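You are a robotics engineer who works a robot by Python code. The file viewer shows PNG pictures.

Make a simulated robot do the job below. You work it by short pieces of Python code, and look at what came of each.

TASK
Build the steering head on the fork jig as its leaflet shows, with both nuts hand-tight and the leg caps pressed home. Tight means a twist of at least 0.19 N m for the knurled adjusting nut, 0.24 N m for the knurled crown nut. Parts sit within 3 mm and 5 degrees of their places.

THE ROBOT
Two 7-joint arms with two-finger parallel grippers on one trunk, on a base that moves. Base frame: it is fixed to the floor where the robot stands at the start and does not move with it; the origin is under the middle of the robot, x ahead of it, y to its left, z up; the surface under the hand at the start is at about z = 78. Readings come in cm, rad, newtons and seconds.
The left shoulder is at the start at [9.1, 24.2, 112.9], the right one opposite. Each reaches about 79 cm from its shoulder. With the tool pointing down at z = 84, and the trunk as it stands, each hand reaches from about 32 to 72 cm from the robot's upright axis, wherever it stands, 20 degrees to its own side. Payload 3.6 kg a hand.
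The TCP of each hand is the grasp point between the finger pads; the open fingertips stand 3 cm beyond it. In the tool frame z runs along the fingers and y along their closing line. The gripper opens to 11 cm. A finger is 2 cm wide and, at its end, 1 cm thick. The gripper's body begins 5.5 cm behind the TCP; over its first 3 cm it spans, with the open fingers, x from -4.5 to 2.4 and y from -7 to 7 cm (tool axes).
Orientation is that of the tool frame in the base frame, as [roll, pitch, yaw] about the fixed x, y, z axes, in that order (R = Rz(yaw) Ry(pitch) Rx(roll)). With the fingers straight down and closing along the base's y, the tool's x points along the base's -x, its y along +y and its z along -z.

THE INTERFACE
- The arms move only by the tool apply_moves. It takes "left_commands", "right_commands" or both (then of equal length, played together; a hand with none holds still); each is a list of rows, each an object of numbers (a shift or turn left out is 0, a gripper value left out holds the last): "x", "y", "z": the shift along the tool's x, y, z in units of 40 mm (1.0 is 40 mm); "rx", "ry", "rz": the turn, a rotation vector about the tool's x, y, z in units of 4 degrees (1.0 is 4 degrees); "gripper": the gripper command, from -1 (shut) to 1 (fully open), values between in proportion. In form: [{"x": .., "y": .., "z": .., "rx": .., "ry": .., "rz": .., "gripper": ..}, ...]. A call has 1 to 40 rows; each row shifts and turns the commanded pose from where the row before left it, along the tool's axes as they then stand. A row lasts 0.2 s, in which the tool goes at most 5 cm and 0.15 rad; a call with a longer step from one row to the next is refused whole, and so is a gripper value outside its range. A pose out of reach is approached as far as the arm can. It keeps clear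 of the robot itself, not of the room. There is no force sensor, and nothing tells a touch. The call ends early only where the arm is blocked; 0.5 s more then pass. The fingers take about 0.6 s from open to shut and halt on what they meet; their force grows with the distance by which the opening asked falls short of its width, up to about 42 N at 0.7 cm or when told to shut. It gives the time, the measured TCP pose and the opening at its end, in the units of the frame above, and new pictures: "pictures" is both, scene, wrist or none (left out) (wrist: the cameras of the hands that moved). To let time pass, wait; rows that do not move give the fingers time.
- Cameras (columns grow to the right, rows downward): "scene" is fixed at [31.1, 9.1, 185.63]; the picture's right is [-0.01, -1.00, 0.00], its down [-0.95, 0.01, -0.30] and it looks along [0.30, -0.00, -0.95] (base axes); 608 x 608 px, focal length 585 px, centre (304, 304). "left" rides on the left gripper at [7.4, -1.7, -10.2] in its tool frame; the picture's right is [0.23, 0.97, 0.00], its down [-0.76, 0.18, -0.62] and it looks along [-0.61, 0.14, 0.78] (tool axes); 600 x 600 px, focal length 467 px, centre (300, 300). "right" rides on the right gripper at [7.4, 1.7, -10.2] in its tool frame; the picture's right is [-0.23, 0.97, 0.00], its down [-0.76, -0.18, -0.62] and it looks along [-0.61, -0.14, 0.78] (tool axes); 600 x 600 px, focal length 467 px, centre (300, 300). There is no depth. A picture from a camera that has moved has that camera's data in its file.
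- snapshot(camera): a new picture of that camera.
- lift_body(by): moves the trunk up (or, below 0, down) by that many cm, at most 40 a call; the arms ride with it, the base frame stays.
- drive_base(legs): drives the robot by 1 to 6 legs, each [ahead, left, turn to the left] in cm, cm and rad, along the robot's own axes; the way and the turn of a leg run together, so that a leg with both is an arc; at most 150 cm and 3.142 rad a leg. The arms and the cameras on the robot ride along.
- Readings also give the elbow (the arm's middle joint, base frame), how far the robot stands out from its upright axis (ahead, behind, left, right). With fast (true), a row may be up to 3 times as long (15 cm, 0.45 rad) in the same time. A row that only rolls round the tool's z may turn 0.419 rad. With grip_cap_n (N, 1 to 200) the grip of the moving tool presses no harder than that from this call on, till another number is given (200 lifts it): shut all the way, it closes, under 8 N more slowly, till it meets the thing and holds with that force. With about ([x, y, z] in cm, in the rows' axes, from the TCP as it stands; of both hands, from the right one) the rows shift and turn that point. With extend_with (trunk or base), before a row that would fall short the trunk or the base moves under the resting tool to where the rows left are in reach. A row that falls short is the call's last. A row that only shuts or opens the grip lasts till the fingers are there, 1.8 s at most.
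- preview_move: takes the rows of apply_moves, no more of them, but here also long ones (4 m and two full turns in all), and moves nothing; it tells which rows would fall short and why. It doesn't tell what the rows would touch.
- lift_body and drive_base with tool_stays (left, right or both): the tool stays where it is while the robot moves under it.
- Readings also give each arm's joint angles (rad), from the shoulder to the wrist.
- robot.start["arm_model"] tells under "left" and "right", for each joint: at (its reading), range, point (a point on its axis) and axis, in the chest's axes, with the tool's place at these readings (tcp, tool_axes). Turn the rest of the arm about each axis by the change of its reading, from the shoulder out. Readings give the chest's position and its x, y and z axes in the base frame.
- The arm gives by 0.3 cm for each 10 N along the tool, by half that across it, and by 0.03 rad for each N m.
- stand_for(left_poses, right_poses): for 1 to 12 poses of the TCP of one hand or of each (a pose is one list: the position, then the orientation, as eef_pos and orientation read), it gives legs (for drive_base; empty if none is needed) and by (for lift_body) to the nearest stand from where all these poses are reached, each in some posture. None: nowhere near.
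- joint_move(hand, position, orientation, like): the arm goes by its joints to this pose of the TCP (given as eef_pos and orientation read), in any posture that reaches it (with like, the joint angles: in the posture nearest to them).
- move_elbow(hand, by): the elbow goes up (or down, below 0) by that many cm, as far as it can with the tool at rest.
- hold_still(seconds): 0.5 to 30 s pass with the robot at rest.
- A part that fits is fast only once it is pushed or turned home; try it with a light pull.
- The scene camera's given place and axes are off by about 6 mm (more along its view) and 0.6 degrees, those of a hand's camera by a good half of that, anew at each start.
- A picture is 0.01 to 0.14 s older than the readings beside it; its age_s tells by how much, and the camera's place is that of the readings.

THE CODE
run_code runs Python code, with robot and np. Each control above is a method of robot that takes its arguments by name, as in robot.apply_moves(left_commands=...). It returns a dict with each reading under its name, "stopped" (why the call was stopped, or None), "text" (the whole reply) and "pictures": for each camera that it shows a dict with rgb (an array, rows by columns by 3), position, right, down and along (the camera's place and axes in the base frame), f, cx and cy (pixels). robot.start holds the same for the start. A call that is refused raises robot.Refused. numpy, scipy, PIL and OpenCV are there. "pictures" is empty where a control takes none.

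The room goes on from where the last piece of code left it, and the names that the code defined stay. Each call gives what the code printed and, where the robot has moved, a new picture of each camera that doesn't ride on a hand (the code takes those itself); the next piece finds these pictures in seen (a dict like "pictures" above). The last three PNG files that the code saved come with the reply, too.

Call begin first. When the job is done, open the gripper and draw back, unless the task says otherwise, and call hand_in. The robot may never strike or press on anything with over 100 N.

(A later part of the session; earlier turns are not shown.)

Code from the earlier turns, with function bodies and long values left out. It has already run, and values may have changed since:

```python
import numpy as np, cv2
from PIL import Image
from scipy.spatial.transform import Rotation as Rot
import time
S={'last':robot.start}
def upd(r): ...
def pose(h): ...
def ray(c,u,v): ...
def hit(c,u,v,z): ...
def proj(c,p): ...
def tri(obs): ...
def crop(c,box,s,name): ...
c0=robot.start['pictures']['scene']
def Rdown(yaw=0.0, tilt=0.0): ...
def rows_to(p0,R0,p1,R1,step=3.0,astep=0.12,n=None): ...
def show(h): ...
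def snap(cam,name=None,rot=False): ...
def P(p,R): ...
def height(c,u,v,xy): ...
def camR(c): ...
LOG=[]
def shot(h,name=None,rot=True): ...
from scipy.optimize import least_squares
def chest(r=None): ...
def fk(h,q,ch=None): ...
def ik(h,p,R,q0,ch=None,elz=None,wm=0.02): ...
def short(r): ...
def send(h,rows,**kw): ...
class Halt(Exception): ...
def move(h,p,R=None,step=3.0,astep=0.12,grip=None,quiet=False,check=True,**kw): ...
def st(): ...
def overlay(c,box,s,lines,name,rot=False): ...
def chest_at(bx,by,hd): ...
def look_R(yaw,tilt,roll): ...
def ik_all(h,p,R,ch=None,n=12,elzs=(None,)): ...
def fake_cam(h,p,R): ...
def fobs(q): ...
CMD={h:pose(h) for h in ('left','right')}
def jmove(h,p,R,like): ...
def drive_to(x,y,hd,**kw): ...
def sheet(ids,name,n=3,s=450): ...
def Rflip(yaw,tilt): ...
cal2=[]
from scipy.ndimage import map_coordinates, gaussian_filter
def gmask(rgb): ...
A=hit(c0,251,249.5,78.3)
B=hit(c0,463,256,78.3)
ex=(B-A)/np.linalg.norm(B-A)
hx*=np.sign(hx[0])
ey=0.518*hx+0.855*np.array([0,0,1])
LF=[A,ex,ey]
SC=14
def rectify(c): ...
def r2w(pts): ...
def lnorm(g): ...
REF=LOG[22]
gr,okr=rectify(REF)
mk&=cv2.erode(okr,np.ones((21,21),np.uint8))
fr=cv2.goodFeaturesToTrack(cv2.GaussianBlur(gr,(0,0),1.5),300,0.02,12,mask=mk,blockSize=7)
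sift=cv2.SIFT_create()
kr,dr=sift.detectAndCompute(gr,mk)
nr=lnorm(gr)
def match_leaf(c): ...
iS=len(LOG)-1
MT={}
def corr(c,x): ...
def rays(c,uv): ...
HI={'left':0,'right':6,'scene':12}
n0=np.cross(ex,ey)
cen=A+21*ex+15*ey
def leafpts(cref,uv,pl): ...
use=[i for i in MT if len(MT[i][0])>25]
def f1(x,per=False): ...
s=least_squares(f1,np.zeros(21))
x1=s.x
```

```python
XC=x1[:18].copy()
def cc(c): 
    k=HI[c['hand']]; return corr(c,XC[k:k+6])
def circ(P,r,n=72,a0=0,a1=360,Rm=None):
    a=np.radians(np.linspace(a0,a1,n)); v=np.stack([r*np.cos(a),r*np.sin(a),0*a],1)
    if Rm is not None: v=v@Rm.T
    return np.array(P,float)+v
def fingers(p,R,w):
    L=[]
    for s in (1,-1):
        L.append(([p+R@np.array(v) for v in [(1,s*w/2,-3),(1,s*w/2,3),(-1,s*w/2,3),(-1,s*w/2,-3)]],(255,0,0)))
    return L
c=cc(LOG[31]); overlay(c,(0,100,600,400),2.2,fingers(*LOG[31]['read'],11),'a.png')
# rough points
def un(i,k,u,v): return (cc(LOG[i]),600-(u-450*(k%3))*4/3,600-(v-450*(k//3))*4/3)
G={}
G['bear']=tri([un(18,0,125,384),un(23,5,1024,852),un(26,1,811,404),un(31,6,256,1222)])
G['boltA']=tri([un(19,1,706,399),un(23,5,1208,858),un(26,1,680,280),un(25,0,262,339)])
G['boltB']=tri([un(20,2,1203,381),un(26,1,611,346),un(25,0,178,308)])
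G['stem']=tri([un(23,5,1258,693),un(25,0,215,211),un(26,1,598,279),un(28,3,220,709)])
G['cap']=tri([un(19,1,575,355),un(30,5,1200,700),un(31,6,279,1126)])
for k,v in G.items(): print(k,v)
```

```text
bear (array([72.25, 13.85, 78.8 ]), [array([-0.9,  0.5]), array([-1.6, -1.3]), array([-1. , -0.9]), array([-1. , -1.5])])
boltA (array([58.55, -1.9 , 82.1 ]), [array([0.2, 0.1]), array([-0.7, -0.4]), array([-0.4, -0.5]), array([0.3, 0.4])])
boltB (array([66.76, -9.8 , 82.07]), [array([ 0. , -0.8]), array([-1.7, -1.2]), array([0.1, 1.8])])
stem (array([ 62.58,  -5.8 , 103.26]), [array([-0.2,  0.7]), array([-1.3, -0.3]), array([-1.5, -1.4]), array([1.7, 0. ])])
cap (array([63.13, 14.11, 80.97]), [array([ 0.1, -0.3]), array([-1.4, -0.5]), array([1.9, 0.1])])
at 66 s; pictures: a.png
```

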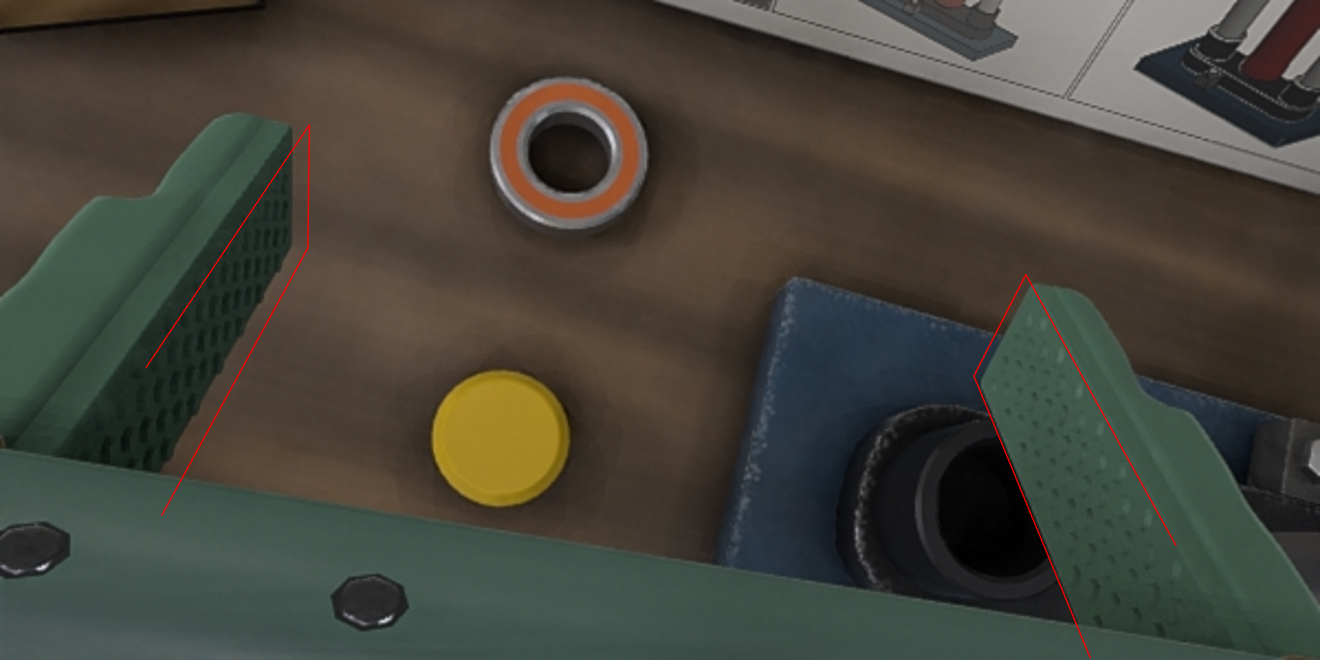

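```python
def chan(rgb,kind):
    a=rgb.astype(float)
    if kind=='gray': return a.mean(2)
    if kind=='orange': return a[...,0]-a[...,2]
    if kind=='yellow': return (a[...,0]+a[...,1])/2-a[...,2]
    if kind=='red': return a[...,0]-a[...,1]
def edge_pts(c,P,r,kind='gray',sign=0,w=4,n=72,a0=0,a1=360,Rm=None,thr=3,mask=True):
    # sign +1: brighter outward
    img=gaussian_filter(chan(c['rgb'],kind),0.6); pts=circ(P,r,n,a0,a1,Rm)
    uv=proj(c,pts); tg=proj(c,circ(P,r,n,a0+0.1,a1+0.1,Rm))-uv; tg/=np.linalg.norm(tg,axis=1)[:,None]
    nm=np.stack([tg[:,1],-tg[:,0]],1); nm*=np.sign(((uv-proj(c,P))*nm).sum(1))[:,None]
    ts=np.arange(-w,w+.01,0.2); Q=uv[:,None]+ts[None,:,None]*nm[:,None]
    pr=map_coordinates(img,[Q[...,1]-0.5,Q[...,0]-0.5],order=3,mode='nearest'); g=np.gradient(pr,0.2,axis=1)
    g=np.abs(g) if sign==0 else g*sign
    k=g.argmax(1); ok=(g.max(1)>thr)&(k>0)&(k<len(ts)-1)&(uv>3).all(1)&(uv<c['rgb'].shape[0]-3).all(1)
    if mask and c.get('hand')!='scene':
        gm=gmask(c['rgb']); ui=np.clip(uv.astype(int),0,599); ok&=~gm[ui[:,1],ui[:,0]]
    return (uv+ts[k][:,None]*nm)[ok]
def fit_circle(c,P,r,fix_r=False,ws=(5,2.5,2),**kw):
    P=np.array(P,float)
    for w in ws:
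        e=edge_pts(c,P,r,w=w,**kw)
        if len(e)<12: return None
        d=rays(c,e); W=c['position']+d*((P[2]-c['position'][2])/d[:,2])[:,None]
        px=np.linalg.norm(P-c['position'])/c['f']
        s=least_squares(lambda x:(np.linalg.norm(W[:,:2]-x[:2],axis=1)-(r if fix_r else x[2]))/px,[P[0],P[1],r],loss='cauchy',f_scale=0.5)
        P[:2]=s.x[:2]
        if not fix_r: r=s.x[2]
    return P,r,int((np.abs(s.fun)<0.8).sum()),float(np.median(np.abs(s.fun)))
def visible(c,P,m=12):
    if (P-c['position'])@c['along']<2: return False
    u,v=proj(c,P); N=c['rgb'].shape[0]
    return m<u<N-m and m<v<N-m and (c['hand']=='scene' or not gmask(c['rgb'])[int(v),int(u)])
def blob(c,P,rad,fn):
    uv=proj(c,P); rp=rad*c['f']/np.linalg.norm(P-c['position'])
    Y,X=np.mgrid[:c['rgb'].shape[0],:c['rgb'].shape[1]]+0.5
    m=fn(c['rgb'].astype(float),(X-uv[0])**2+(Y-uv[1])**2<rp**2)
    return np.array([X[m].mean(),Y[m].mean()]),m.sum()
OB={'bear':[],'boltA':[],'boltB':[]}
for i,c_ in enumerate(LOG):
    c=cc(c_)
    if visible(c,G['bear'][0],20):
        uv,nn=blob(c,G['bear'][0],2.8,lambda a,m:m&(a[...,0]-a[...,2]>65))
        if nn>40:
            f=fit_circle(c,hit(c,*uv,78.8),1.85,kind='orange',sign=-1)
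            if f and f[2]>50: OB['bear'].append((i,proj(c,f[0]))); print(i,c['hand'],f)
```

```text
4 left (array([72.45, 13.43, 78.8 ]), np.float64(2.092520123056064), 72, 0.03244274732147511)
5 left (array([72.4 , 13.51, 78.8 ]), np.float64(2.0929210510351144), 72, 0.015098435285194582)
6 left (array([72.52, 13.44, 78.8 ]), np.float64(2.0999299350873977), 72, 0.009591023797254562)
7 left (array([72.31, 13.59, 78.8 ]), np.float64(2.0892115229087573), 72, 0.0041749844232149644)
8 left (array([72.3 , 13.48, 78.8 ]), np.float64(2.0954080513676416), 72, 0.015332035300931798)
9 right (array([72.43, 14.05, 78.8 ]), np.float64(2.1000315902096416), 72, 0.035749773350419366)
10 left (array([72.47, 13.44, 78.8 ]), np.float64(2.09463389918875), 72, 0.010803485049057544)
14 left (array([72.6 , 13.33, 78.8 ]), np.float64(2.1033262994890705), 61, 0.009863979217628237)
15 left (array([72.53, 13.44, 78.8 ]), np.float64(2.094065974984065), 72, 0.008998458622815618)
code21:39: RuntimeWarning: Mean of empty slice.
  return np.array([X[m].mean(),Y[m].mean()]),m.sum()
numpy/_core/_methods.py:144: RuntimeWarning: invalid value encountered in scalar divide
  ret = ret.dtype.type(ret / rcount)
18 left (array([72.39, 13.82, 78.8 ]), np.float64(2.099466818133873), 72, 0.007595936206860542)
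19 left (array([72.59, 13.9 , 78.8 ]), np.float64(2.0940945390664254), 72, 0.0019448279038837592)
20 left (array([72.52, 13.96, 78.8 ]), np.float64(2.093238495757849), 72, 0.03739519554166802)
21 left (array([72.47, 13.82, 78.8 ]), np.float64(2.0939177301205993), 72, 0.004024741392470429)
23 left (array([72.36, 13.88, 78.8 ]), np.float64(2.098344848992128), 72, 0.010751868273009694)
26 left (array([72.27, 13.86, 78.8 ]), np.float64(2.0861415976406343), 72, 0.003854638190687227)
29 left (array([72.38, 13.72, 78.8 ]), np.float64(2.0908822284794284), 72, 0.02058196626022185)
30 left (array([72.54, 13.78, 78.8 ]), np.float64(2.1061952196182023), 72, 0.02602884360870368)
31 left (array([72.31, 13.76, 78.8 ]), np.float64(2.1128745937731117), 72, 0.024113076530240585)
32 scene (array([72.4 , 13.66, 78.8 ]), np.float64(2.10650332346345), 72, 0.015897752574248906)
at 66 s; pictures: none, as the robot has not moved
```

```python
def edge_pts(c,P,r,kind='gray',sign=0,w=4,n=72,a0=0,a1=360,Rm=None,thr=3,mask=True):
    img=gaussian_filter(chan(c['rgb'],kind),0.6); pts=circ(P,r,n,a0,a1,Rm)
    uv=proj(c,pts); tg=proj(c,circ(P,r,n,a0+0.1,a1+0.1,Rm))-uv; tg/=np.linalg.norm(tg,axis=1)[:,None]
    nm=np.stack([tg[:,1],-tg[:,0]],1); nm*=np.sign(((uv-proj(c,P))*nm).sum(1))[:,None]
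    ts=np.arange(-w,w+.01,0.25); Q=uv[:,None]+ts[None,:,None]*nm[:,None]
    pr=map_coordinates(img,[Q[...,1]-0.5,Q[...,0]-0.5],order=3,mode='nearest'); g=np.gradient(pr,0.25,axis=1)
    g=np.abs(g) if sign==0 else g*sign
    k=g.argmax(1); ok=(g.max(1)>thr)&(k>0)&(k<len(ts)-1)&(uv>3).all(1)&(uv<c['rgb'].shape[0]-3).all(1)
    k=np.clip(k,1,len(ts)-2); I=np.arange(n); a,b,d=g[I,k-1],g[I,k],g[I,k+1]
    t=ts[k]+0.25*np.clip(0.5*(a-d)/(a-2*b+d-1e-9),-1,1)
    if mask and c.get('hand')!='scene':
        gm=gmask(c['rgb']); ui=np.clip(uv.astype(int),0,599); ok&=~gm[ui[:,1],ui[:,0]]
    return (uv+t[:,None]*nm)[ok]
OB={'bear':[],'boltA':[],'boltB':[],'stem':[]}
tiles=[]
for i,c_ in enumerate(LOG):
    c=cc(c_)
    if visible(c,G['bear'][0],20) and i!=17:
        uv,nn=blob(c,G['bear'][0],2.8,lambda a,m:m&(a[...,0]-a[...,2]>65))
        if nn>40:
            f=fit_circle(c,hit(c,*uv,78.8),2.1,kind='orange',sign=-1)
            if f and f[2]>55: OB['bear'].append((i,proj(c,f[0])))
    for k,r,sg in (('boltA',0.62,-1),('boltB',0.62,-1),('stem',1.0,0)):
        if visible(c,G[k][0],10):
            P0=G[k][0]
            f=fit_circle(c,P0,r,sign=sg,ws=(6,3,2.5),fix_r=(k=='stem'))
            if f is None: continue
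            u,v=proj(c,f[0]); hw_=int(1.8*c['f']/np.linalg.norm(P0-c['position'])); u=int(u);v=int(v)
            overlay(c,(u-hw_,v-hw_,u+hw_,v+hw_),140/(2*hw_),[(circ(f[0],f[1]),(255,0,0))],'t.png')
            t=np.array(Image.open('t.png').resize((140,140))); cv2.putText(t,f'{i}{k[-1]}',(2,14),0,0.5,(0,255,0),1); tiles.append(t)
            OB[k].append((i,proj(c,f[0])))
import os; os.remove('t.png')
while len(tiles)%9: tiles.append(np.zeros_like(tiles[0]))
Image.fromarray(np.vstack([np.hstack(tiles[i:i+9]) for i in range(0,len(tiles),9)])).save('a.png')
```

```text
at 66 s; pictures: a.png
```

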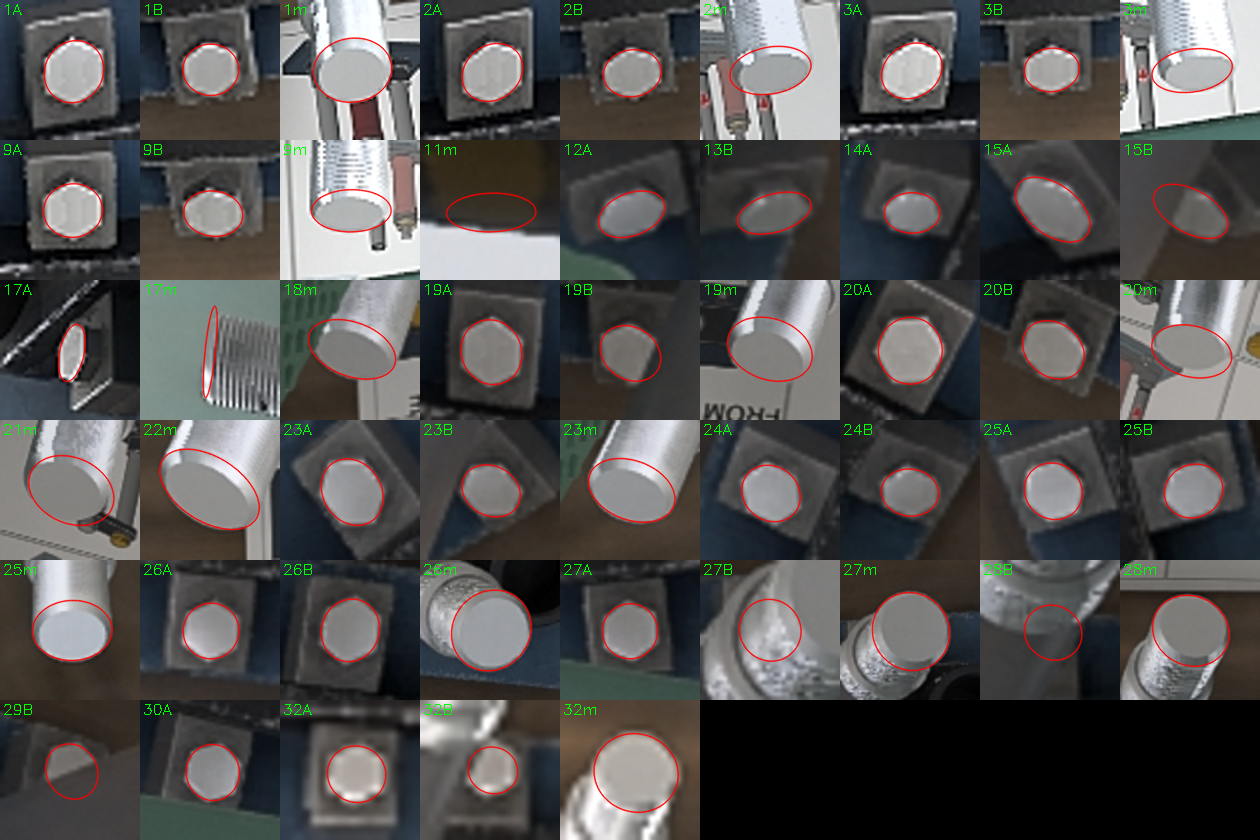

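```python
OB['boltB']=[o for o in OB['boltB'] if o[0] not in (15,19,27,28,29,32)]
OB['stem']=[o for o in OB['stem'] if o[0] not in (11,17,2,3,20,21)]
def orth(C): U,_,V=np.linalg.svd(C); return U@V
# mean nominal mount seen in the data
NOM={}
for h in ('left','right'):
    L=[c for c in LOG if c['hand']==h]
    NOM[h]=(np.mean([c['read'][1].T@(c['position']-c['read'][0]) for c in L],0),orth(np.mean([c['read'][1].T@camR(c) for c in L],0)))
    print(h,NOM[h][0])
def tool_from_cam(c):
    m,C=NOM[c['hand']]; R=orth(camR(c))@C.T; return c['position']-R@m,R
def tool_avg(c):
    p1,R1=tool_from_cam(c); p2,R2=c['read']; return (p1+p2)/2,orth(R1+R2)
def mkcam(c,p,R,mx):
    m,C=NOM[c['hand']]; Cw=R@C@Rot.from_rotvec(mx[3:]).as_matrix(); d=dict(c)
    d.update(position=p+R@(m+mx[:3]),right=Cw[:,0],down=Cw[:,1],along=Cw[:,2]); return d
ids=sorted(set(use)|{22}|{o[0] for v in OB.values() for o in v}); ids=[i for i in ids if i!=iS]
T0={i:tool_avg(LOG[i]) for i in ids}
def stance(i): return 0 if i<=7 else 1 if i<=15 else 2
SUB={i:np.linspace(0,len(MT[i][0])-1,25).astype(int) for i in use}
names=list(OB)
def unpack(x):
    cams={iS:corr(LOG[iS],x[12:18])}; T={}
    for k,i in enumerate(ids):
        d=x[39+6*k:45+6*k]; p,R=T0[i]; p=p+d[:3]; R=Rot.from_rotvec(d[3:]).as_matrix()@R
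        T[i]=(p,R); j=HI[LOG[i]['hand']]
        if stance(i)<2:
            o=x[33+3*stance(i):36+3*stance(i)]; Rz=Rot.from_euler('z',o[2]).as_matrix(); p=Rz@p+[o[0],o[1],0]; R=Rz@R
        cams[i]=mkcam(LOG[i],p,R,x[j:j+6])
    return cams,T
def f2(x):
    cams,T=unpack(x); out=[]
    for i in use: out.append(((proj(cams[i],leafpts(cams[22],MT[i][0][SUB[i]],x[18:21]))-MT[i][1][SUB[i]])/0.35).ravel())
    for k,n in enumerate(names):
        for i,uv in OB[n]: out.append((proj(cams[i],x[21+3*k:24+3*k])-uv)/(0.7 if n=='stem' else 0.3))
    out.append(x[:18]/np.array(([.35]*3+[.007]*3)*2+[.8]*3+[.012]*3))
    out.append(x[33:39]/np.array([.2,.2,.003]*2))
    out.append((x[39:].reshape(-1,6)/np.array([.06]*3+[.0015]*3)).ravel())
    return np.concatenate(out)
x0=np.zeros(39+6*len(ids)); x0[18:21]=x1[18:21]; x0[21:33]=np.concatenate([G[n][0] for n in names])
t=time.time(); s=least_squares(f2,x0,loss='soft_l1',x_scale='jac',max_nfev=15); x2=s.x; print(time.time()-t,s.cost,len(s.fun))
cov=np.linalg.inv(s.jac.T@s.jac); sd=np.sqrt(np.diag(cov))
for k in (0,6,12): print(x2[k:k+3],np.degrees(x2[k+3:k+6]),'sd',sd[k:k+3],np.degrees(sd[k+3:k+6]))
for k,n in enumerate(names): print(n,x2[21+3*k:24+3*k],sd[21+3*k:24+3*k])
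print('stance',x2[33:39]*[1,1,57.3,1,1,57.3])
cams,T=unpack(x2)
for nm,fn in (('cam',tool_from_cam),('read',lambda c:c['read']),('cmd',lambda c:c['cmd']),('avg',tool_avg)):
    E=np.array([np.r_[fn(LOG[i])[0]-T[i][0],np.degrees(Rot.from_matrix(fn(LOG[i])[1]@T[i][1].T).as_rotvec())] for i in ids if i!=13 and i!=3]); print(nm,E.mean(0),E.std(0))
```

```text
left [  7.32  -1.75 -10.24]
right [  7.35   1.68 -10.22]
5.3516926765441895 570.6073698062662 1318
[-0.06 -0.01 -0.3 ] [-0.09 -0.02 -0.02] sd [0.05 0.04 0.09] [0.05 0.06 0.08]
[ 0.01 -0.01  0.11] [ 0.02 -0.01  0.02] sd [0.1  0.09 0.11] [0.1  0.09 0.09]
[-0.01 -0.73  0.39] [ 0.21 -0.   -0.  ] sd [0.29 0.44 0.24] [0.23 0.15 0.12]
bear [72.29 13.81 78.85] [0.06 0.05 0.12]
boltA [58.63 -1.89 82.01] [0.05 0.04 0.07]
boltB [66.8  -9.74 82.05] [0.05 0.04 0.08]
stem [ 62.66  -5.72 103.15] [0.06 0.04 0.09]
stance [ 0.   -0.01 -0.01  0.   -0.06 -0.04]
cam [ 0.   -0.04  0.    0.01 -0.    0.01] [0.07 0.08 0.06 0.09 0.09 0.07]
read [-0.    0.06 -0.01  0.01  0.01  0.01] [0.05 0.06 0.07 0.1  0.07 0.08]
cmd [ 0.07  0.05 -0.01 -0.02 -0.02  0.03] [0.08 0.15 0.13 0.15 0.14 0.15]
avg [-0.    0.01 -0.01  0.01  0.    0.01] [0.04 0.06 0.05 0.09 0.07 0.07]
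at 66 s; pictures: none, as the robot has not moved
```

```python
s=least_squares(f2,x2,x_scale='jac',max_nfev=30); print(s.cost,s.status)
s=least_squares(f2,s.x,loss='soft_l1',f_scale=2,x_scale='jac',max_nfev=30); x2=s.x; print(s.cost,s.status)
cov=np.linalg.inv(s.jac.T@s.jac); sd=np.sqrt(np.diag(cov))
for k in (0,6,12): print(x2[k:k+3],np.degrees(x2[k+3:k+6]),'sd',sd[k:k+3],np.degrees(sd[k+3:k+6]))
cams,T=unpack(x2)
for k,n in enumerate(names): print(n,x2[21+3*k:24+3*k],sd[21+3*k:24+3*k],[(i,np.round(proj(cams[i],x2[21+3*k:24+3*k])-uv,1).tolist()) for i,uv in OB[n] if np.abs(proj(cams[i],x2[21+3*k:24+3*k])-uv).max()>0.6])
print('stance',x2[33:39]*[1,1,57.3,1,1,57.3])
for nm,fn in (('cam',tool_from_cam),('read',lambda c:c['read']),('cmd',lambda c:c['cmd']),('avg',tool_avg)):
    E=np.array([np.r_[fn(LOG[i])[0]-T[i][0],np.degrees(Rot.from_matrix(fn(LOG[i])[1]@T[i][1].T).as_rotvec())] for i in ids if i!=13 and i!=3]); print(nm,E.mean(0),E.std(0))
c=cams[31]; overlay(c,(0,100,600,400),2.2,fingers(*T[31],11),'a.png')
c=cams[17]; overlay(c,(0,100,600,400),2.2,fingers(*T[17],11),'b.png')
```

```text
58.40993015740524 2
56.314836632984 2
[ 0.22 -0.07 -0.71] [-0.35 -0.26  0.13] sd [0.03 0.03 0.06] [0.04 0.04 0.06]
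[ 0.11 -0.1   0.13] [ 0.01 -0.09  0.24] sd [0.06 0.06 0.07] [0.06 0.06 0.07]
[-0.12 -0.09 -0.39] [0.55 0.   0.3 ] sd [0.25 0.3  0.18] [0.16 0.13 0.09]
bear [72.16 13.77 79.25] [0.04 0.03 0.06] []
boltA [58.55 -1.89 82.12] [0.03 0.03 0.05] []
boltB [66.76 -9.75 82.12] [0.04 0.03 0.06] []
stem [ 62.65  -5.82 103.07] [0.03 0.03 0.06] [(19, [-0.3, 1.0])]
stance [ 0.04  0.07 -0.02  0.04  0.02 -0.01]
cam [ 0.   -0.05  0.01  0.01 -0.    0.  ] [0.06 0.06 0.04 0.05 0.05 0.05]
read [-0.    0.05 -0.01  0.    0.    0.  ] [0.05 0.06 0.05 0.06 0.05 0.05]
cmd [ 0.07  0.04 -0.   -0.02 -0.03  0.03] [0.07 0.13 0.14 0.14 0.13 0.14]
avg [ 0.    0.    0.    0.01 -0.    0.  ] [0.03 0.03 0.03 0.04 0.04 0.03]
at 66 s; pictures: a.png, b.png
```

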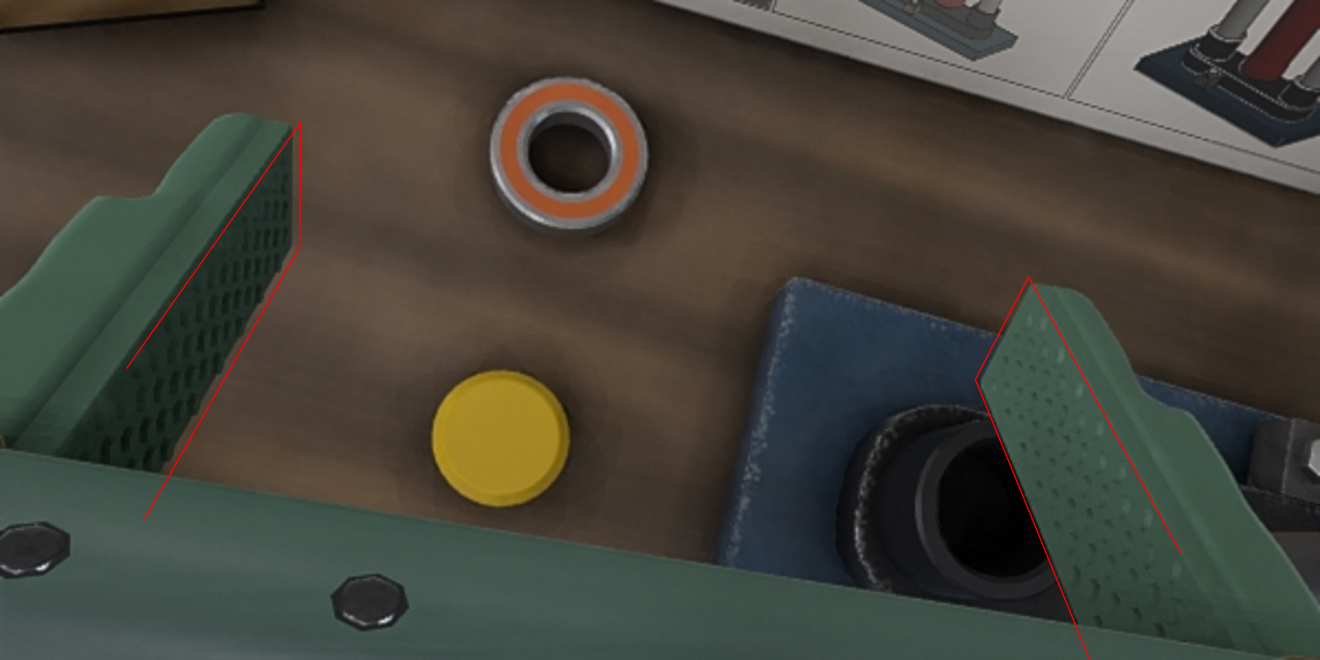

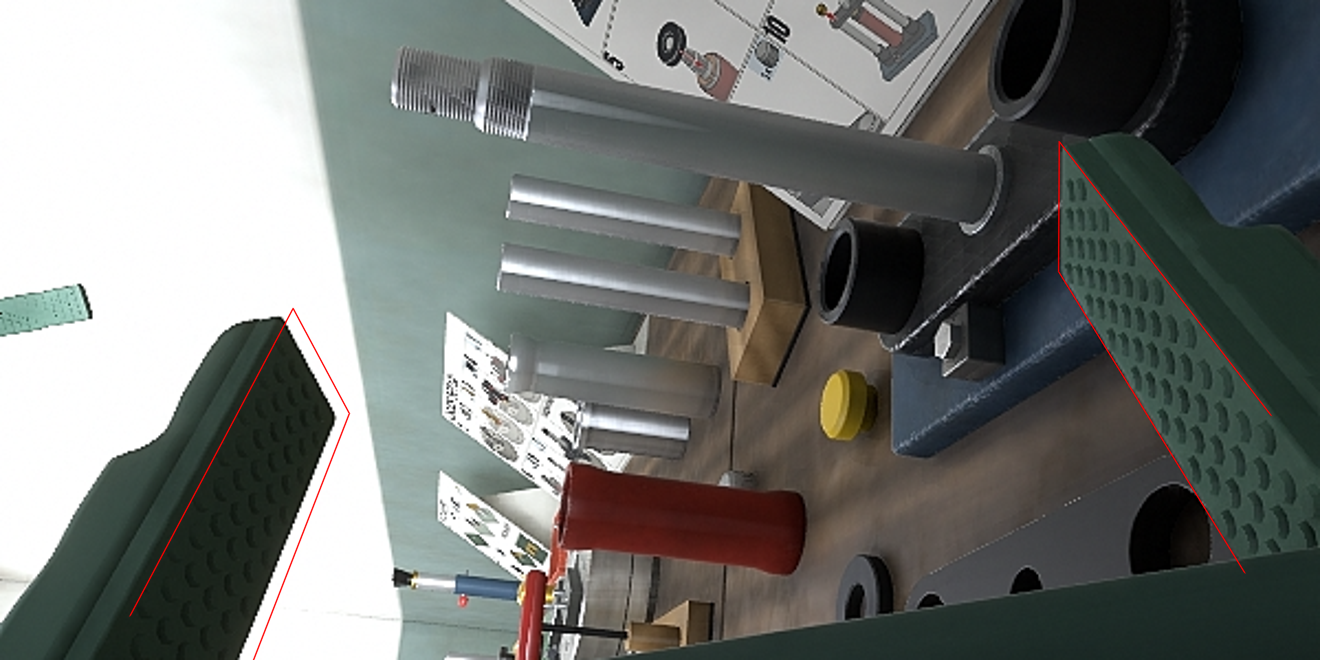

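```python
MX={'left':x2[:6].copy(),'right':x2[6:12].copy()}; XS=x2[12:18].copy(); PL=x2[18:21].copy(); REFC=cams[22]
def cal(c):
    if c.get('hand','scene')=='scene': return dict(corr(c,XS),hand='scene')
    p,R=tool_avg(c); d=mkcam(c,p,R,MX[c['hand']]); d['tool']=(p,R); return d
CB={i:(cams[i] if i in cams else cal(LOG[i])) for i in range(len(LOG))}
def shot(h,name=None,rot=True):
    c=snap(h,name,rot); c=dict(c); c['hand']=h; c['cmd']=(CMD[h][0].copy(),CMD[h][1].copy()); c['read']=pose(h); c['q']=S['last'][h+'_joint angles']
    LOG.append(c); d=cal(c); CB[len(LOG)-1]=d; d['id']=len(LOG)-1
    return d
STEM=np.array([62.65,-5.82])
def side_view(c,P,halfw,z0,z1,name=None,s=40,lines=(),tick=1):
    # rectify on the vertical plane through P that faces the camera
    d=np.array(P[:2])-c['position'][:2]; d/=np.linalg.norm(d); e=np.array([d[1],-d[0],0])
    X,Z=np.meshgrid((np.arange(int(2*halfw*s))+.5)/s-halfw,z1-(np.arange(int((z1-z0)*s))+.5)/s)
    W=np.array([P[0],P[1],0])+X[...,None]*e+Z[...,None]*np.array([0,0,1.])
    uv=(proj(c,W)-0.5).astype(np.float32); im=cv2.remap(c['rgb'],uv[...,0],uv[...,1],cv2.INTER_CUBIC)
    for zz in np.arange(np.ceil(z0),z1,tick):
        v=int((z1-zz)*s); cv2.line(im,(0,v),(14,v),(255,255,0),1); cv2.putText(im,'%g'%zz,(16,v+4),0,0.4,(255,255,0),1)
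    for xx in np.arange(-np.floor(halfw),halfw,1):
        u=int((xx+halfw)*s); cv2.line(im,(u,0),(u,14 if xx else 30),(255,255,0),1)
    for pts,col in lines:
        q=np.array(pts)-c['position']; t=((np.array(P[:2])-c['position'][:2])@d)/(q[:,:2]@d); W=c['position']+q*t[:,None]
        xy=np.stack([((W-[P[0],P[1],0])@e+halfw)*s,(z1-W[:,2])*s],1)-0.5
        cv2.polylines(im,[np.round(xy*8).astype(np.int32)],False,col,1,cv2.LINE_AA,3)
    if name: Image.fromarray(im).save(name)
    return im
def top_view(c,P,half,s=40,lines=(),gain=1.0):
    hx,hy=(half,half) if np.isscalar(half) else half
    Y,X=np.meshgrid(hy-(np.arange(int(2*hy*s))+.5)/s,hx-(np.arange(int(2*hx*s))+.5)/s)
    W=np.array(P,float)+np.stack([X,Y,0*X],-1)
    uv=(proj(c,W)-0.5).astype(np.float32); im=cv2.remap(c['rgb'],uv[...,0],uv[...,1],cv2.INTER_CUBIC)
    im=(255*(im/255.)**(1/gain)).astype(np.uint8)
    for pts,col in lines:
        q=np.array(pts)-c['position']; W=c['position']+q*((P[2]-c['position'][2])/q[:,2])[:,None]
        xy=np.stack([(hy-(W[:,1]-P[1]))*s,(hx-(W[:,0]-P[0]))*s],1)-0.5
        cv2.polylines(im,[np.round(xy*8).astype(np.int32)],False,col,1,cv2.LINE_AA,3)
    return im
def save(ims,name,n=None):
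    n=n or len(ims); H=max(i.shape[0] for i in ims); W=max(i.shape[1] for i in ims)
    out=np.zeros((H*((len(ims)+n-1)//n),W*n,3),np.uint8)
    for k,i in enumerate(ims): out[H*(k//n):H*(k//n)+i.shape[0],W*(k%n):W*(k%n)+i.shape[1]]=i
    Image.fromarray(out).save(name)
RED=(255,0,0);GRN=(0,255,0);BLU=(0,160,255)
def C3(xy,z,r,col=RED): return (circ([xy[0],xy[1],z],r),col)
L=[C3(STEM,103.1,1.0),C3(STEM,100.5,1.25),C3(STEM,99,1.25),C3(STEM,82,1.25),C3(STEM,82,1.6,GRN)]
save([side_view(CB[i],STEM,3.5,79,106,lines=L) for i in (17,20,24,25)],'a.png')
SL=np.array([63.15,1.75]);SR=np.array([62.15,-13.4])
for z in (84,84.5,85):
  for nm,Sx in (('L',SL),('R',SR)):
    out=[]
    for i in (19,20,23,25,26,27,3):
        f=fit_circle(CB[i],[*Sx,z],1.7,sign=1,thr=1,ws=(7,4,2))
        if f and f[2]>40: out.append((i,np.round(f[0][:2],2).tolist(),round(float(f[1]),2)))
    print(z,nm,out)
save([top_view(CB[i],[*STEM,84.5],(6,12),25,[C3(SL,84.5,1.7),C3(SR,84.5,1.7)],1.8) for i in (19,25,26,27)],'b.png',2)
```

```text
84 L [(19, [63.63, 1.7], 1.75), (20, [63.74, 1.9], 1.75), (23, [63.43, 1.44], 1.76), (25, [63.11, 1.51], 1.78), (26, [63.21, 1.75], 1.79), (27, [63.35, 1.76], 1.78), (3, [63.94, 1.94], 1.72)]
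84 R [(19, [62.47, -13.61], 1.75), (20, [62.57, -13.4], 1.75), (25, [62.04, -13.87], 1.68), (26, [62.04, -13.6], 1.76), (27, [62.18, -13.55], 1.76), (3, [62.74, -13.36], 1.75)]
84.5 L [(19, [63.4, 1.69], 1.73), (20, [63.44, 1.77], 1.72), (23, [63.32, 1.59], 1.74), (25, [63.18, 1.63], 1.76), (26, [63.25, 1.75], 1.77), (27, [63.29, 1.75], 1.76), (3, [63.54, 1.78], 1.7)]
84.5 R [(19, [62.25, -13.41], 1.73), (20, [62.29, -13.32], 1.73), (25, [62.13, -13.56], 1.66), (26, [62.1, -13.42], 1.73), (27, [62.14, -13.38], 1.74), (3, [62.36, -13.3], 1.73)]
85 L [(19, [63.17, 1.69], 1.71), (20, [63.15, 1.64], 1.7), (23, [63.21, 1.74], 1.71), (25, [63.26, 1.75], 1.74), (26, [63.29, 1.74], 1.74), (27, [63.23, 1.73], 1.74), (3, [63.14, 1.63], 1.68)]
85 R [(19, [62.03, -13.22], 1.71), (20, [62.01, -13.24], 1.71), (25, [62.21, -13.24], 1.64), (26, [62.15, -13.24], 1.71), (27, [62.09, -13.21], 1.72), (3, [61.98, -13.24], 1.7)]
at 66 s; pictures: a.png, b.png
```

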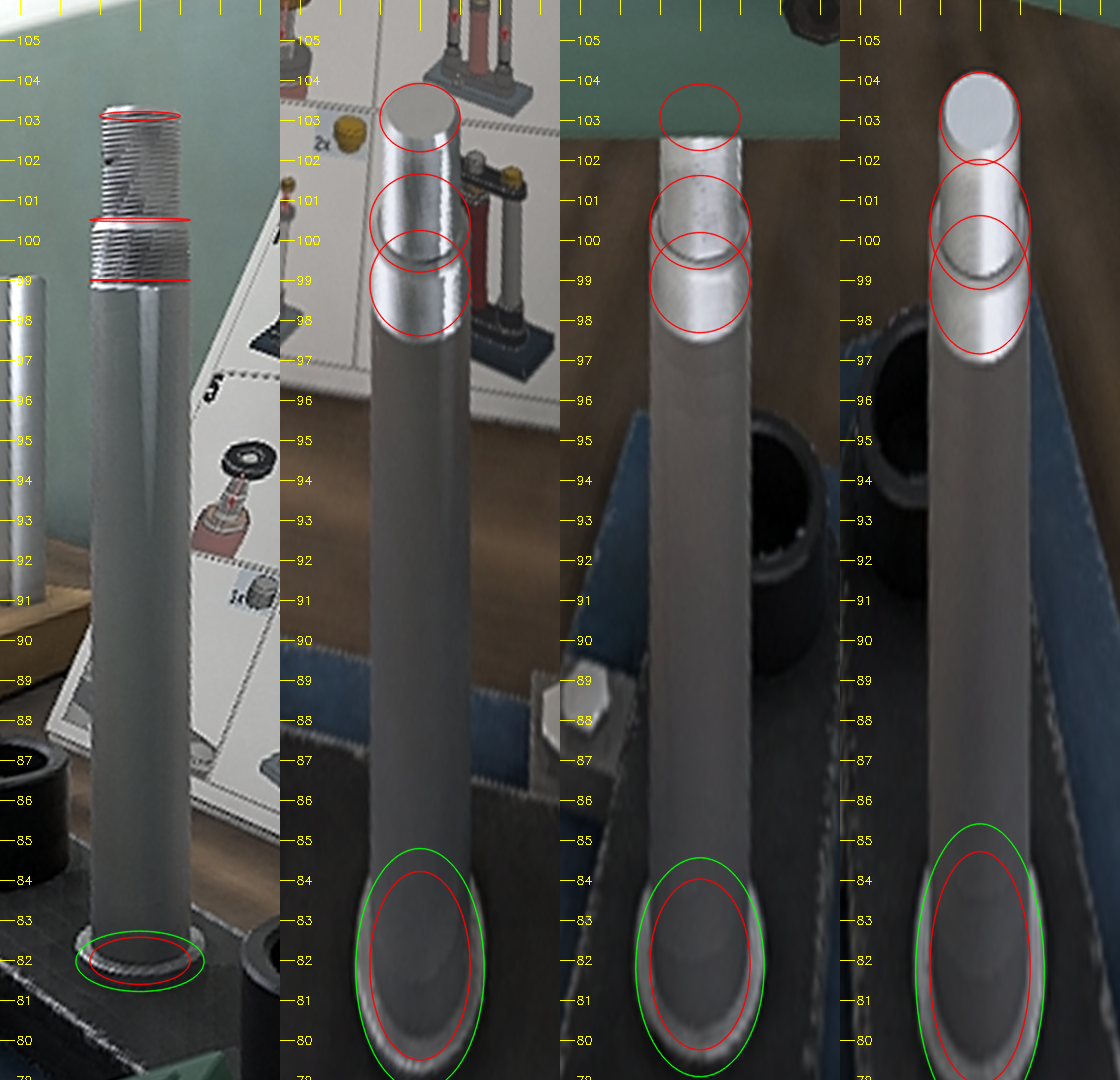

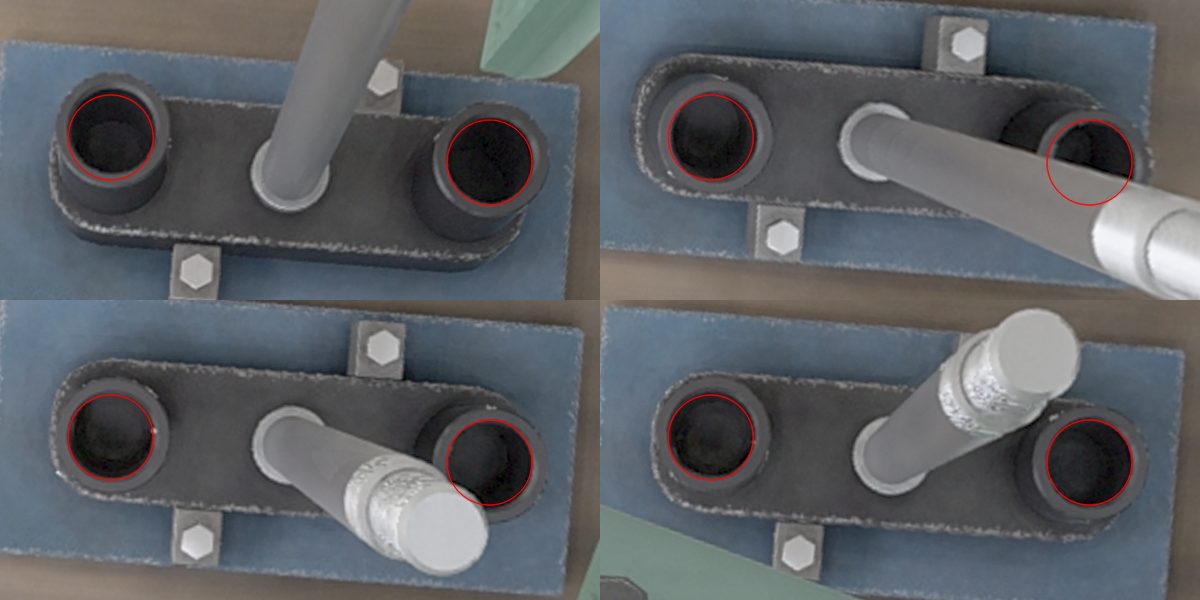

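```python
STEM=np.array([62.66,-5.80]); SL=np.array([63.27,1.72]); SR=np.array([62.09,-13.31])
BEAR1=np.array([72.16,13.77])
CAP1=np.array([63.05,14.08])
save([side_view(CB[i],CAP1,3.5,76,84,s=45,lines=[C3(CAP1,78,1.3),C3(CAP1,80.8,1.8)]) for i in (17,16,19,12,30,31)],'a.png',3)
def meas(h,name=None):
    c=shot(h,name); return c['tool'][0],c['tool'][1],c
p0,R0,c=meas('left'); prev=c
base=CMD['left'][0].copy()
for d in ([0,0.1,0],[0,0.2,0],[0,0.3,0],[0,0.2,0],[0,0.1,0],[0,0,0],[0.1,0,0],[0.2,0,0],[0.1,0,0],[0,0,0]):
    move('left',base+d,quiet=True,check=False); p,R,c=meas('left')
    cf=dict(prev,rgb=c['rgb']); f=fit_circle(cf,[*BEAR1,79.25],2.07,kind='orange',sign=-1)
    print(d,'read',p-p0,'img',BEAR1-f[0][:2],S['last']['time_s'])
```

```text
[0, 0.1, 0] read [ 0.13 -0.04 -0.08] img [0.03 0.04] 66.3
[0, 0.2, 0] read [0.11 0.25 0.  ] img [-0.03  0.19] 67.0
[0, 0.3, 0] read [ 0.08  0.32 -0.06] img [0.05 0.31] 67.4
[0, 0.2, 0] read [ 0.03  0.25 -0.  ] img [-0.03  0.31] 67.9
[0, 0.1, 0] read [-0.09  0.18  0.05] img [-0.09  0.18] 68.6
[0, 0, 0] read [-0.    0.02  0.02] img [-0.03  0.07] 69.1
[0.1, 0, 0] read [ 0.04  0.01 -0.01] img [0.01 0.07] 69.6
[0.2, 0, 0] read [ 0.21  0.01 -0.08] img [0.12 0.07] 70.2
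[0.1, 0, 0] read [0.11 0.02 0.06] img [0.01 0.04] 70.8
[0, 0, 0] read [-0.01  0.04  0.  ] img [-0.05  0.03] 71.2
at 71 s; pictures: scene, a.png
```

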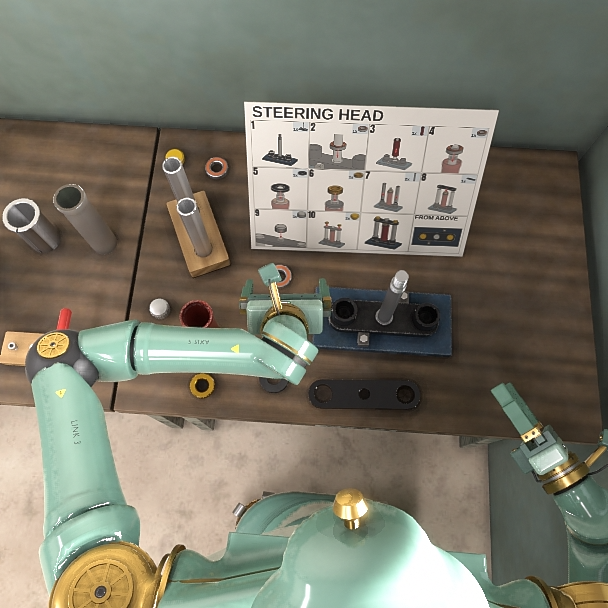

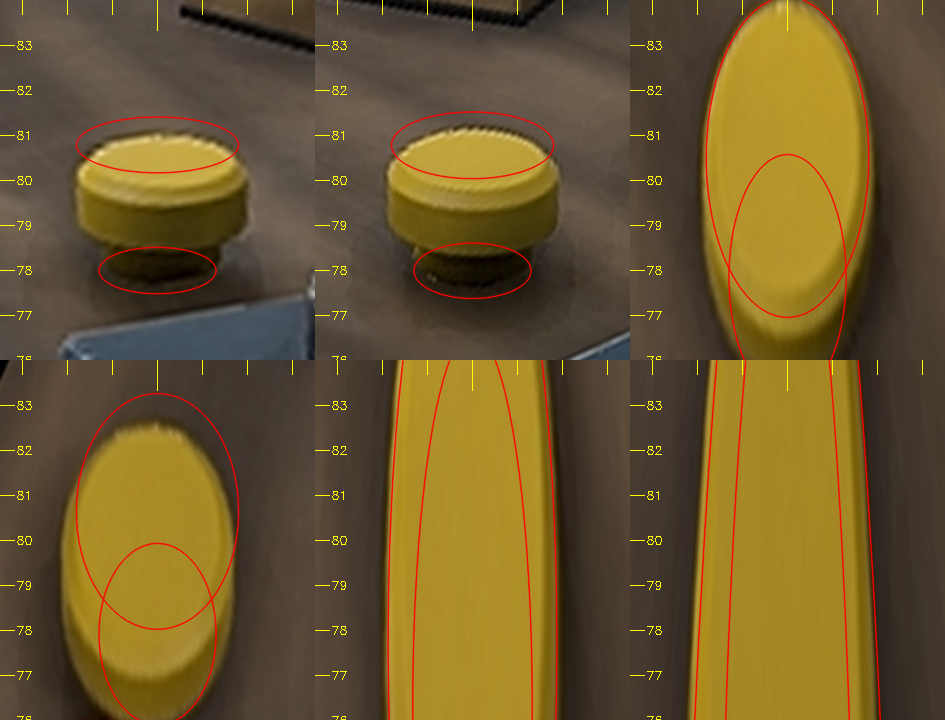

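```python
def gw(w): return float(np.clip(2*w/11-1,-1,1))
def grip(h,g,**kw):
    r=upd(robot.apply_moves(**{h+'_commands':[dict(gripper=float(g))]},**kw)); print('width',r[h+'_gripper_width'],r['stopped']); return r
def servo(h,p,R,tol=0.07,atol=0.25,n=3,step=1.5,verbose=True):
    p=np.array(p,float)
    for k in range(n+1):
        pm,Rm,c=meas(h); e=p-pm; a=Rot.from_matrix(R@Rm.T).as_rotvec()
        if (np.abs(e).max()<tol and np.degrees(np.abs(a).max())<atol) or k==n: break
        if np.degrees(np.abs(a).max())<atol*0.6: a=a*0
        move(h,CMD[h][0]+e*(0.85 if np.abs(e).max()<0.5 else 1),Rot.from_rotvec(a*(0.85 if np.abs(a).max()<0.02 else 1)).as_matrix()@CMD[h][1],step=step,quiet=True)
    if verbose: print('servo',k,'at',pm,'err',-e,'deg',-np.degrees(a))
    return c
def rel(h,d,step=1.0,**kw): return move(h,CMD[h][0]+np.array(d,float),step=step,quiet=True,**kw)
def arm_pts(h='left'):
    return fk(h,S['last'][h+'_joint angles'])[2]
def seg_d(a,b,p):
    t=np.clip((p-a)@(b-a)/((b-a)@(b-a)),0,1); return np.linalg.norm(a+t*(b-a)-p)
OBST={'tube':[59.8,27,92.4],'legA':[76.9,28.3,99],'legB':[84.6,31.2,99],'pipe':[80,49.2,96],'hex':[56,53,92],'stem':[62.66,-5.8,103]}
def clear(h='left'):
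    q=arm_pts(h); print('elbow',q[3],'wrist',q[5],{k:round(float(min(seg_d(q[3],q[5],np.array(v)),seg_d(q[1],q[3],np.array(v)))),1) for k,v in OBST.items()})
Rb=Rflip(0,47); Bt=np.array([-0.67,0,2.69])
pg=np.array([*BEAR1,78.65])-Rb@Bt; print(pg)
move('left',pg+[-2,0,10],Rb,grip=gw(6.8)); clear()
move('left',pg+[0,0,4.5],Rb,step=1.5); clear()
c=servo('left',pg+[0,0,4.5],Rb)
print(fit_circle(c,[*BEAR1,79.25],2.07,kind='orange',sign=-1))
Image.fromarray(c['rgb']).save('l.png')
cr=shot('right'); side_view(cr,[66,13.8],14,76,100,'r.png',s=35); st()
```

```text
[70.65 13.77 80.97]
left p [68.6  13.47 90.81] err [-0.05 -0.3  -0.16] aerr [-0.06  0.13  0.16] w 6.8 t 72.9 stop None
elbow [ 47.29  40.95 109.25] wrist [ 54.75  13.48 104.01] {'tube': 15.9, 'legA': 26.1, 'legB': 34.1, 'pipe': 36.1, 'hex': 22.8, 'stem': 20.9}
left p [70.69 13.66 85.69] err [ 0.04 -0.11  0.22] aerr [-0.1   0.02  0.06] w 6.8 t 74.2 stop None
elbow [ 46.98  39.58 107.3 ] wrist [56.77 13.7  98.78] {'tube': 12.1, 'legA': 24.1, 'legB': 32.3, 'pipe': 35.7, 'hex': 22.3, 'stem': 20.8}
servo 2 at [70.68 13.75 85.48] err [ 0.03 -0.02  0.  ] deg [-0.08  0.11  0.07]
(array([72.2 , 13.77, 79.25]), np.float64(2.07283253320679), 72, 0.027982003899577577)
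left [70.66, 13.76, 85.37] q [1.216, 0.532, -1.641, 1.669, 0.661, -1.421, -1.147] elb [46.88, 39.69, 106.96] w 6.8
right [44.24, -22.53, 96.79] q [-0.541, 0.271, 0.325, 2.372, -1.686, 0.764, -0.279] elb [-0.78, -27.07, 95.53] w 10.98
base [12.09, 5.22, -0.097] out [60.9, 29.7, 43.9, 41.2] chest [16.64, 4.76, 120.78]
at 75 s; pictures: scene, l.png, r.png
```

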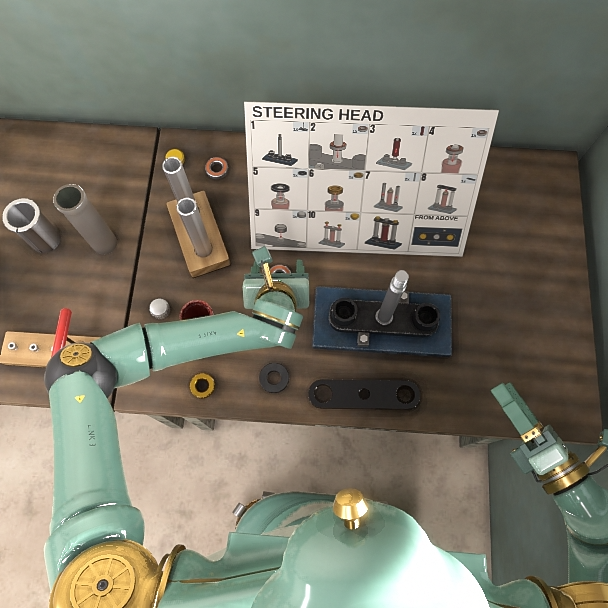

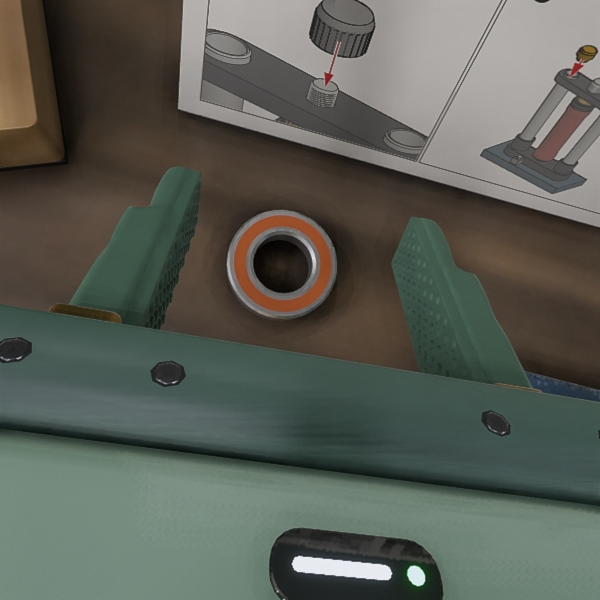

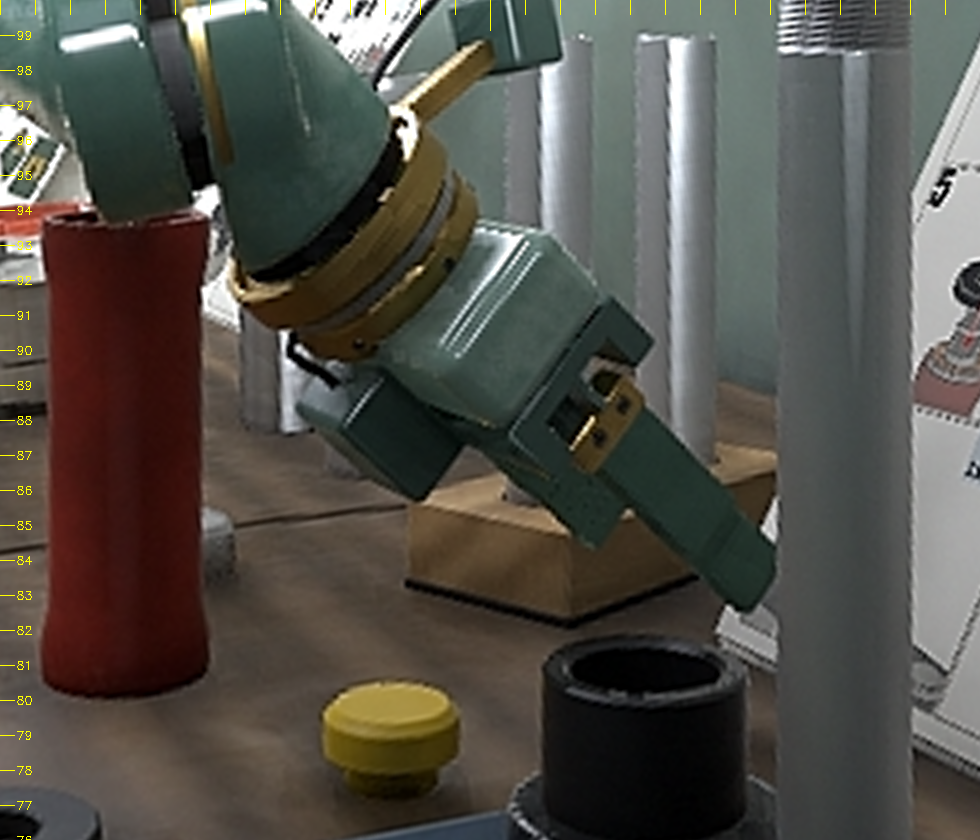

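```python
rel('left',[0,0,-3.8],step=1.0)
c=servo('left',pg+[0,0,0.6],Rb); rel('left',[0,0,-0.6],step=0.3); c=servo('left',pg,Rb,n=2); clear()
print(fit_circle(c,[*BEAR1,79.25],2.07,kind='orange',sign=-1))
grip('left',-1,grip_cap_n=30)
c1_=shot('left'); f=fit_circle(c1_,[*BEAR1,79.25],2.07,kind='orange',sign=-1); print(f,c1_['tool'][0])
rel('left',[0,0,3],step=0.75); c=shot('left'); show('left')
save([c1_['rgb'],c['rgb']],'l.png')
cr=shot('right'); side_view(cr,[66,13.8],14,76,100,'r.png',s=35)
```

```text
servo 3 at [70.62 13.76 81.59] err [-0.03 -0.01  0.02] deg [-0.03  0.09  0.12]
servo 1 at [70.65 13.72 80.92] err [ 0.   -0.05 -0.06] deg [-0.09  0.1   0.09]
elbow [ 46.29  38.33 105.15] wrist [56.65 13.7  94.01] {'tube': 9.9, 'legA': 24.5, 'legB': 32.7, 'pipe': 36.0, 'hex': 22.0, 'stem': 22.3}
(array([72.15, 13.74, 79.25]), np.float64(2.068128559167264), 72, 0.07286007297551975)
width 4.58 None
(array([72.16, 13.78, 79.25]), np.float64(2.066822105476065), 72, 0.07569327125976397) [70.69 13.78 80.92]
left p [70.57 13.66 84.  ] err [-0.09 -0.05  0.05] aerr [-0.02  0.19  0.15] w 4.56 t 81.7 stop None
at 82 s; pictures: scene, l.png, r.png
```

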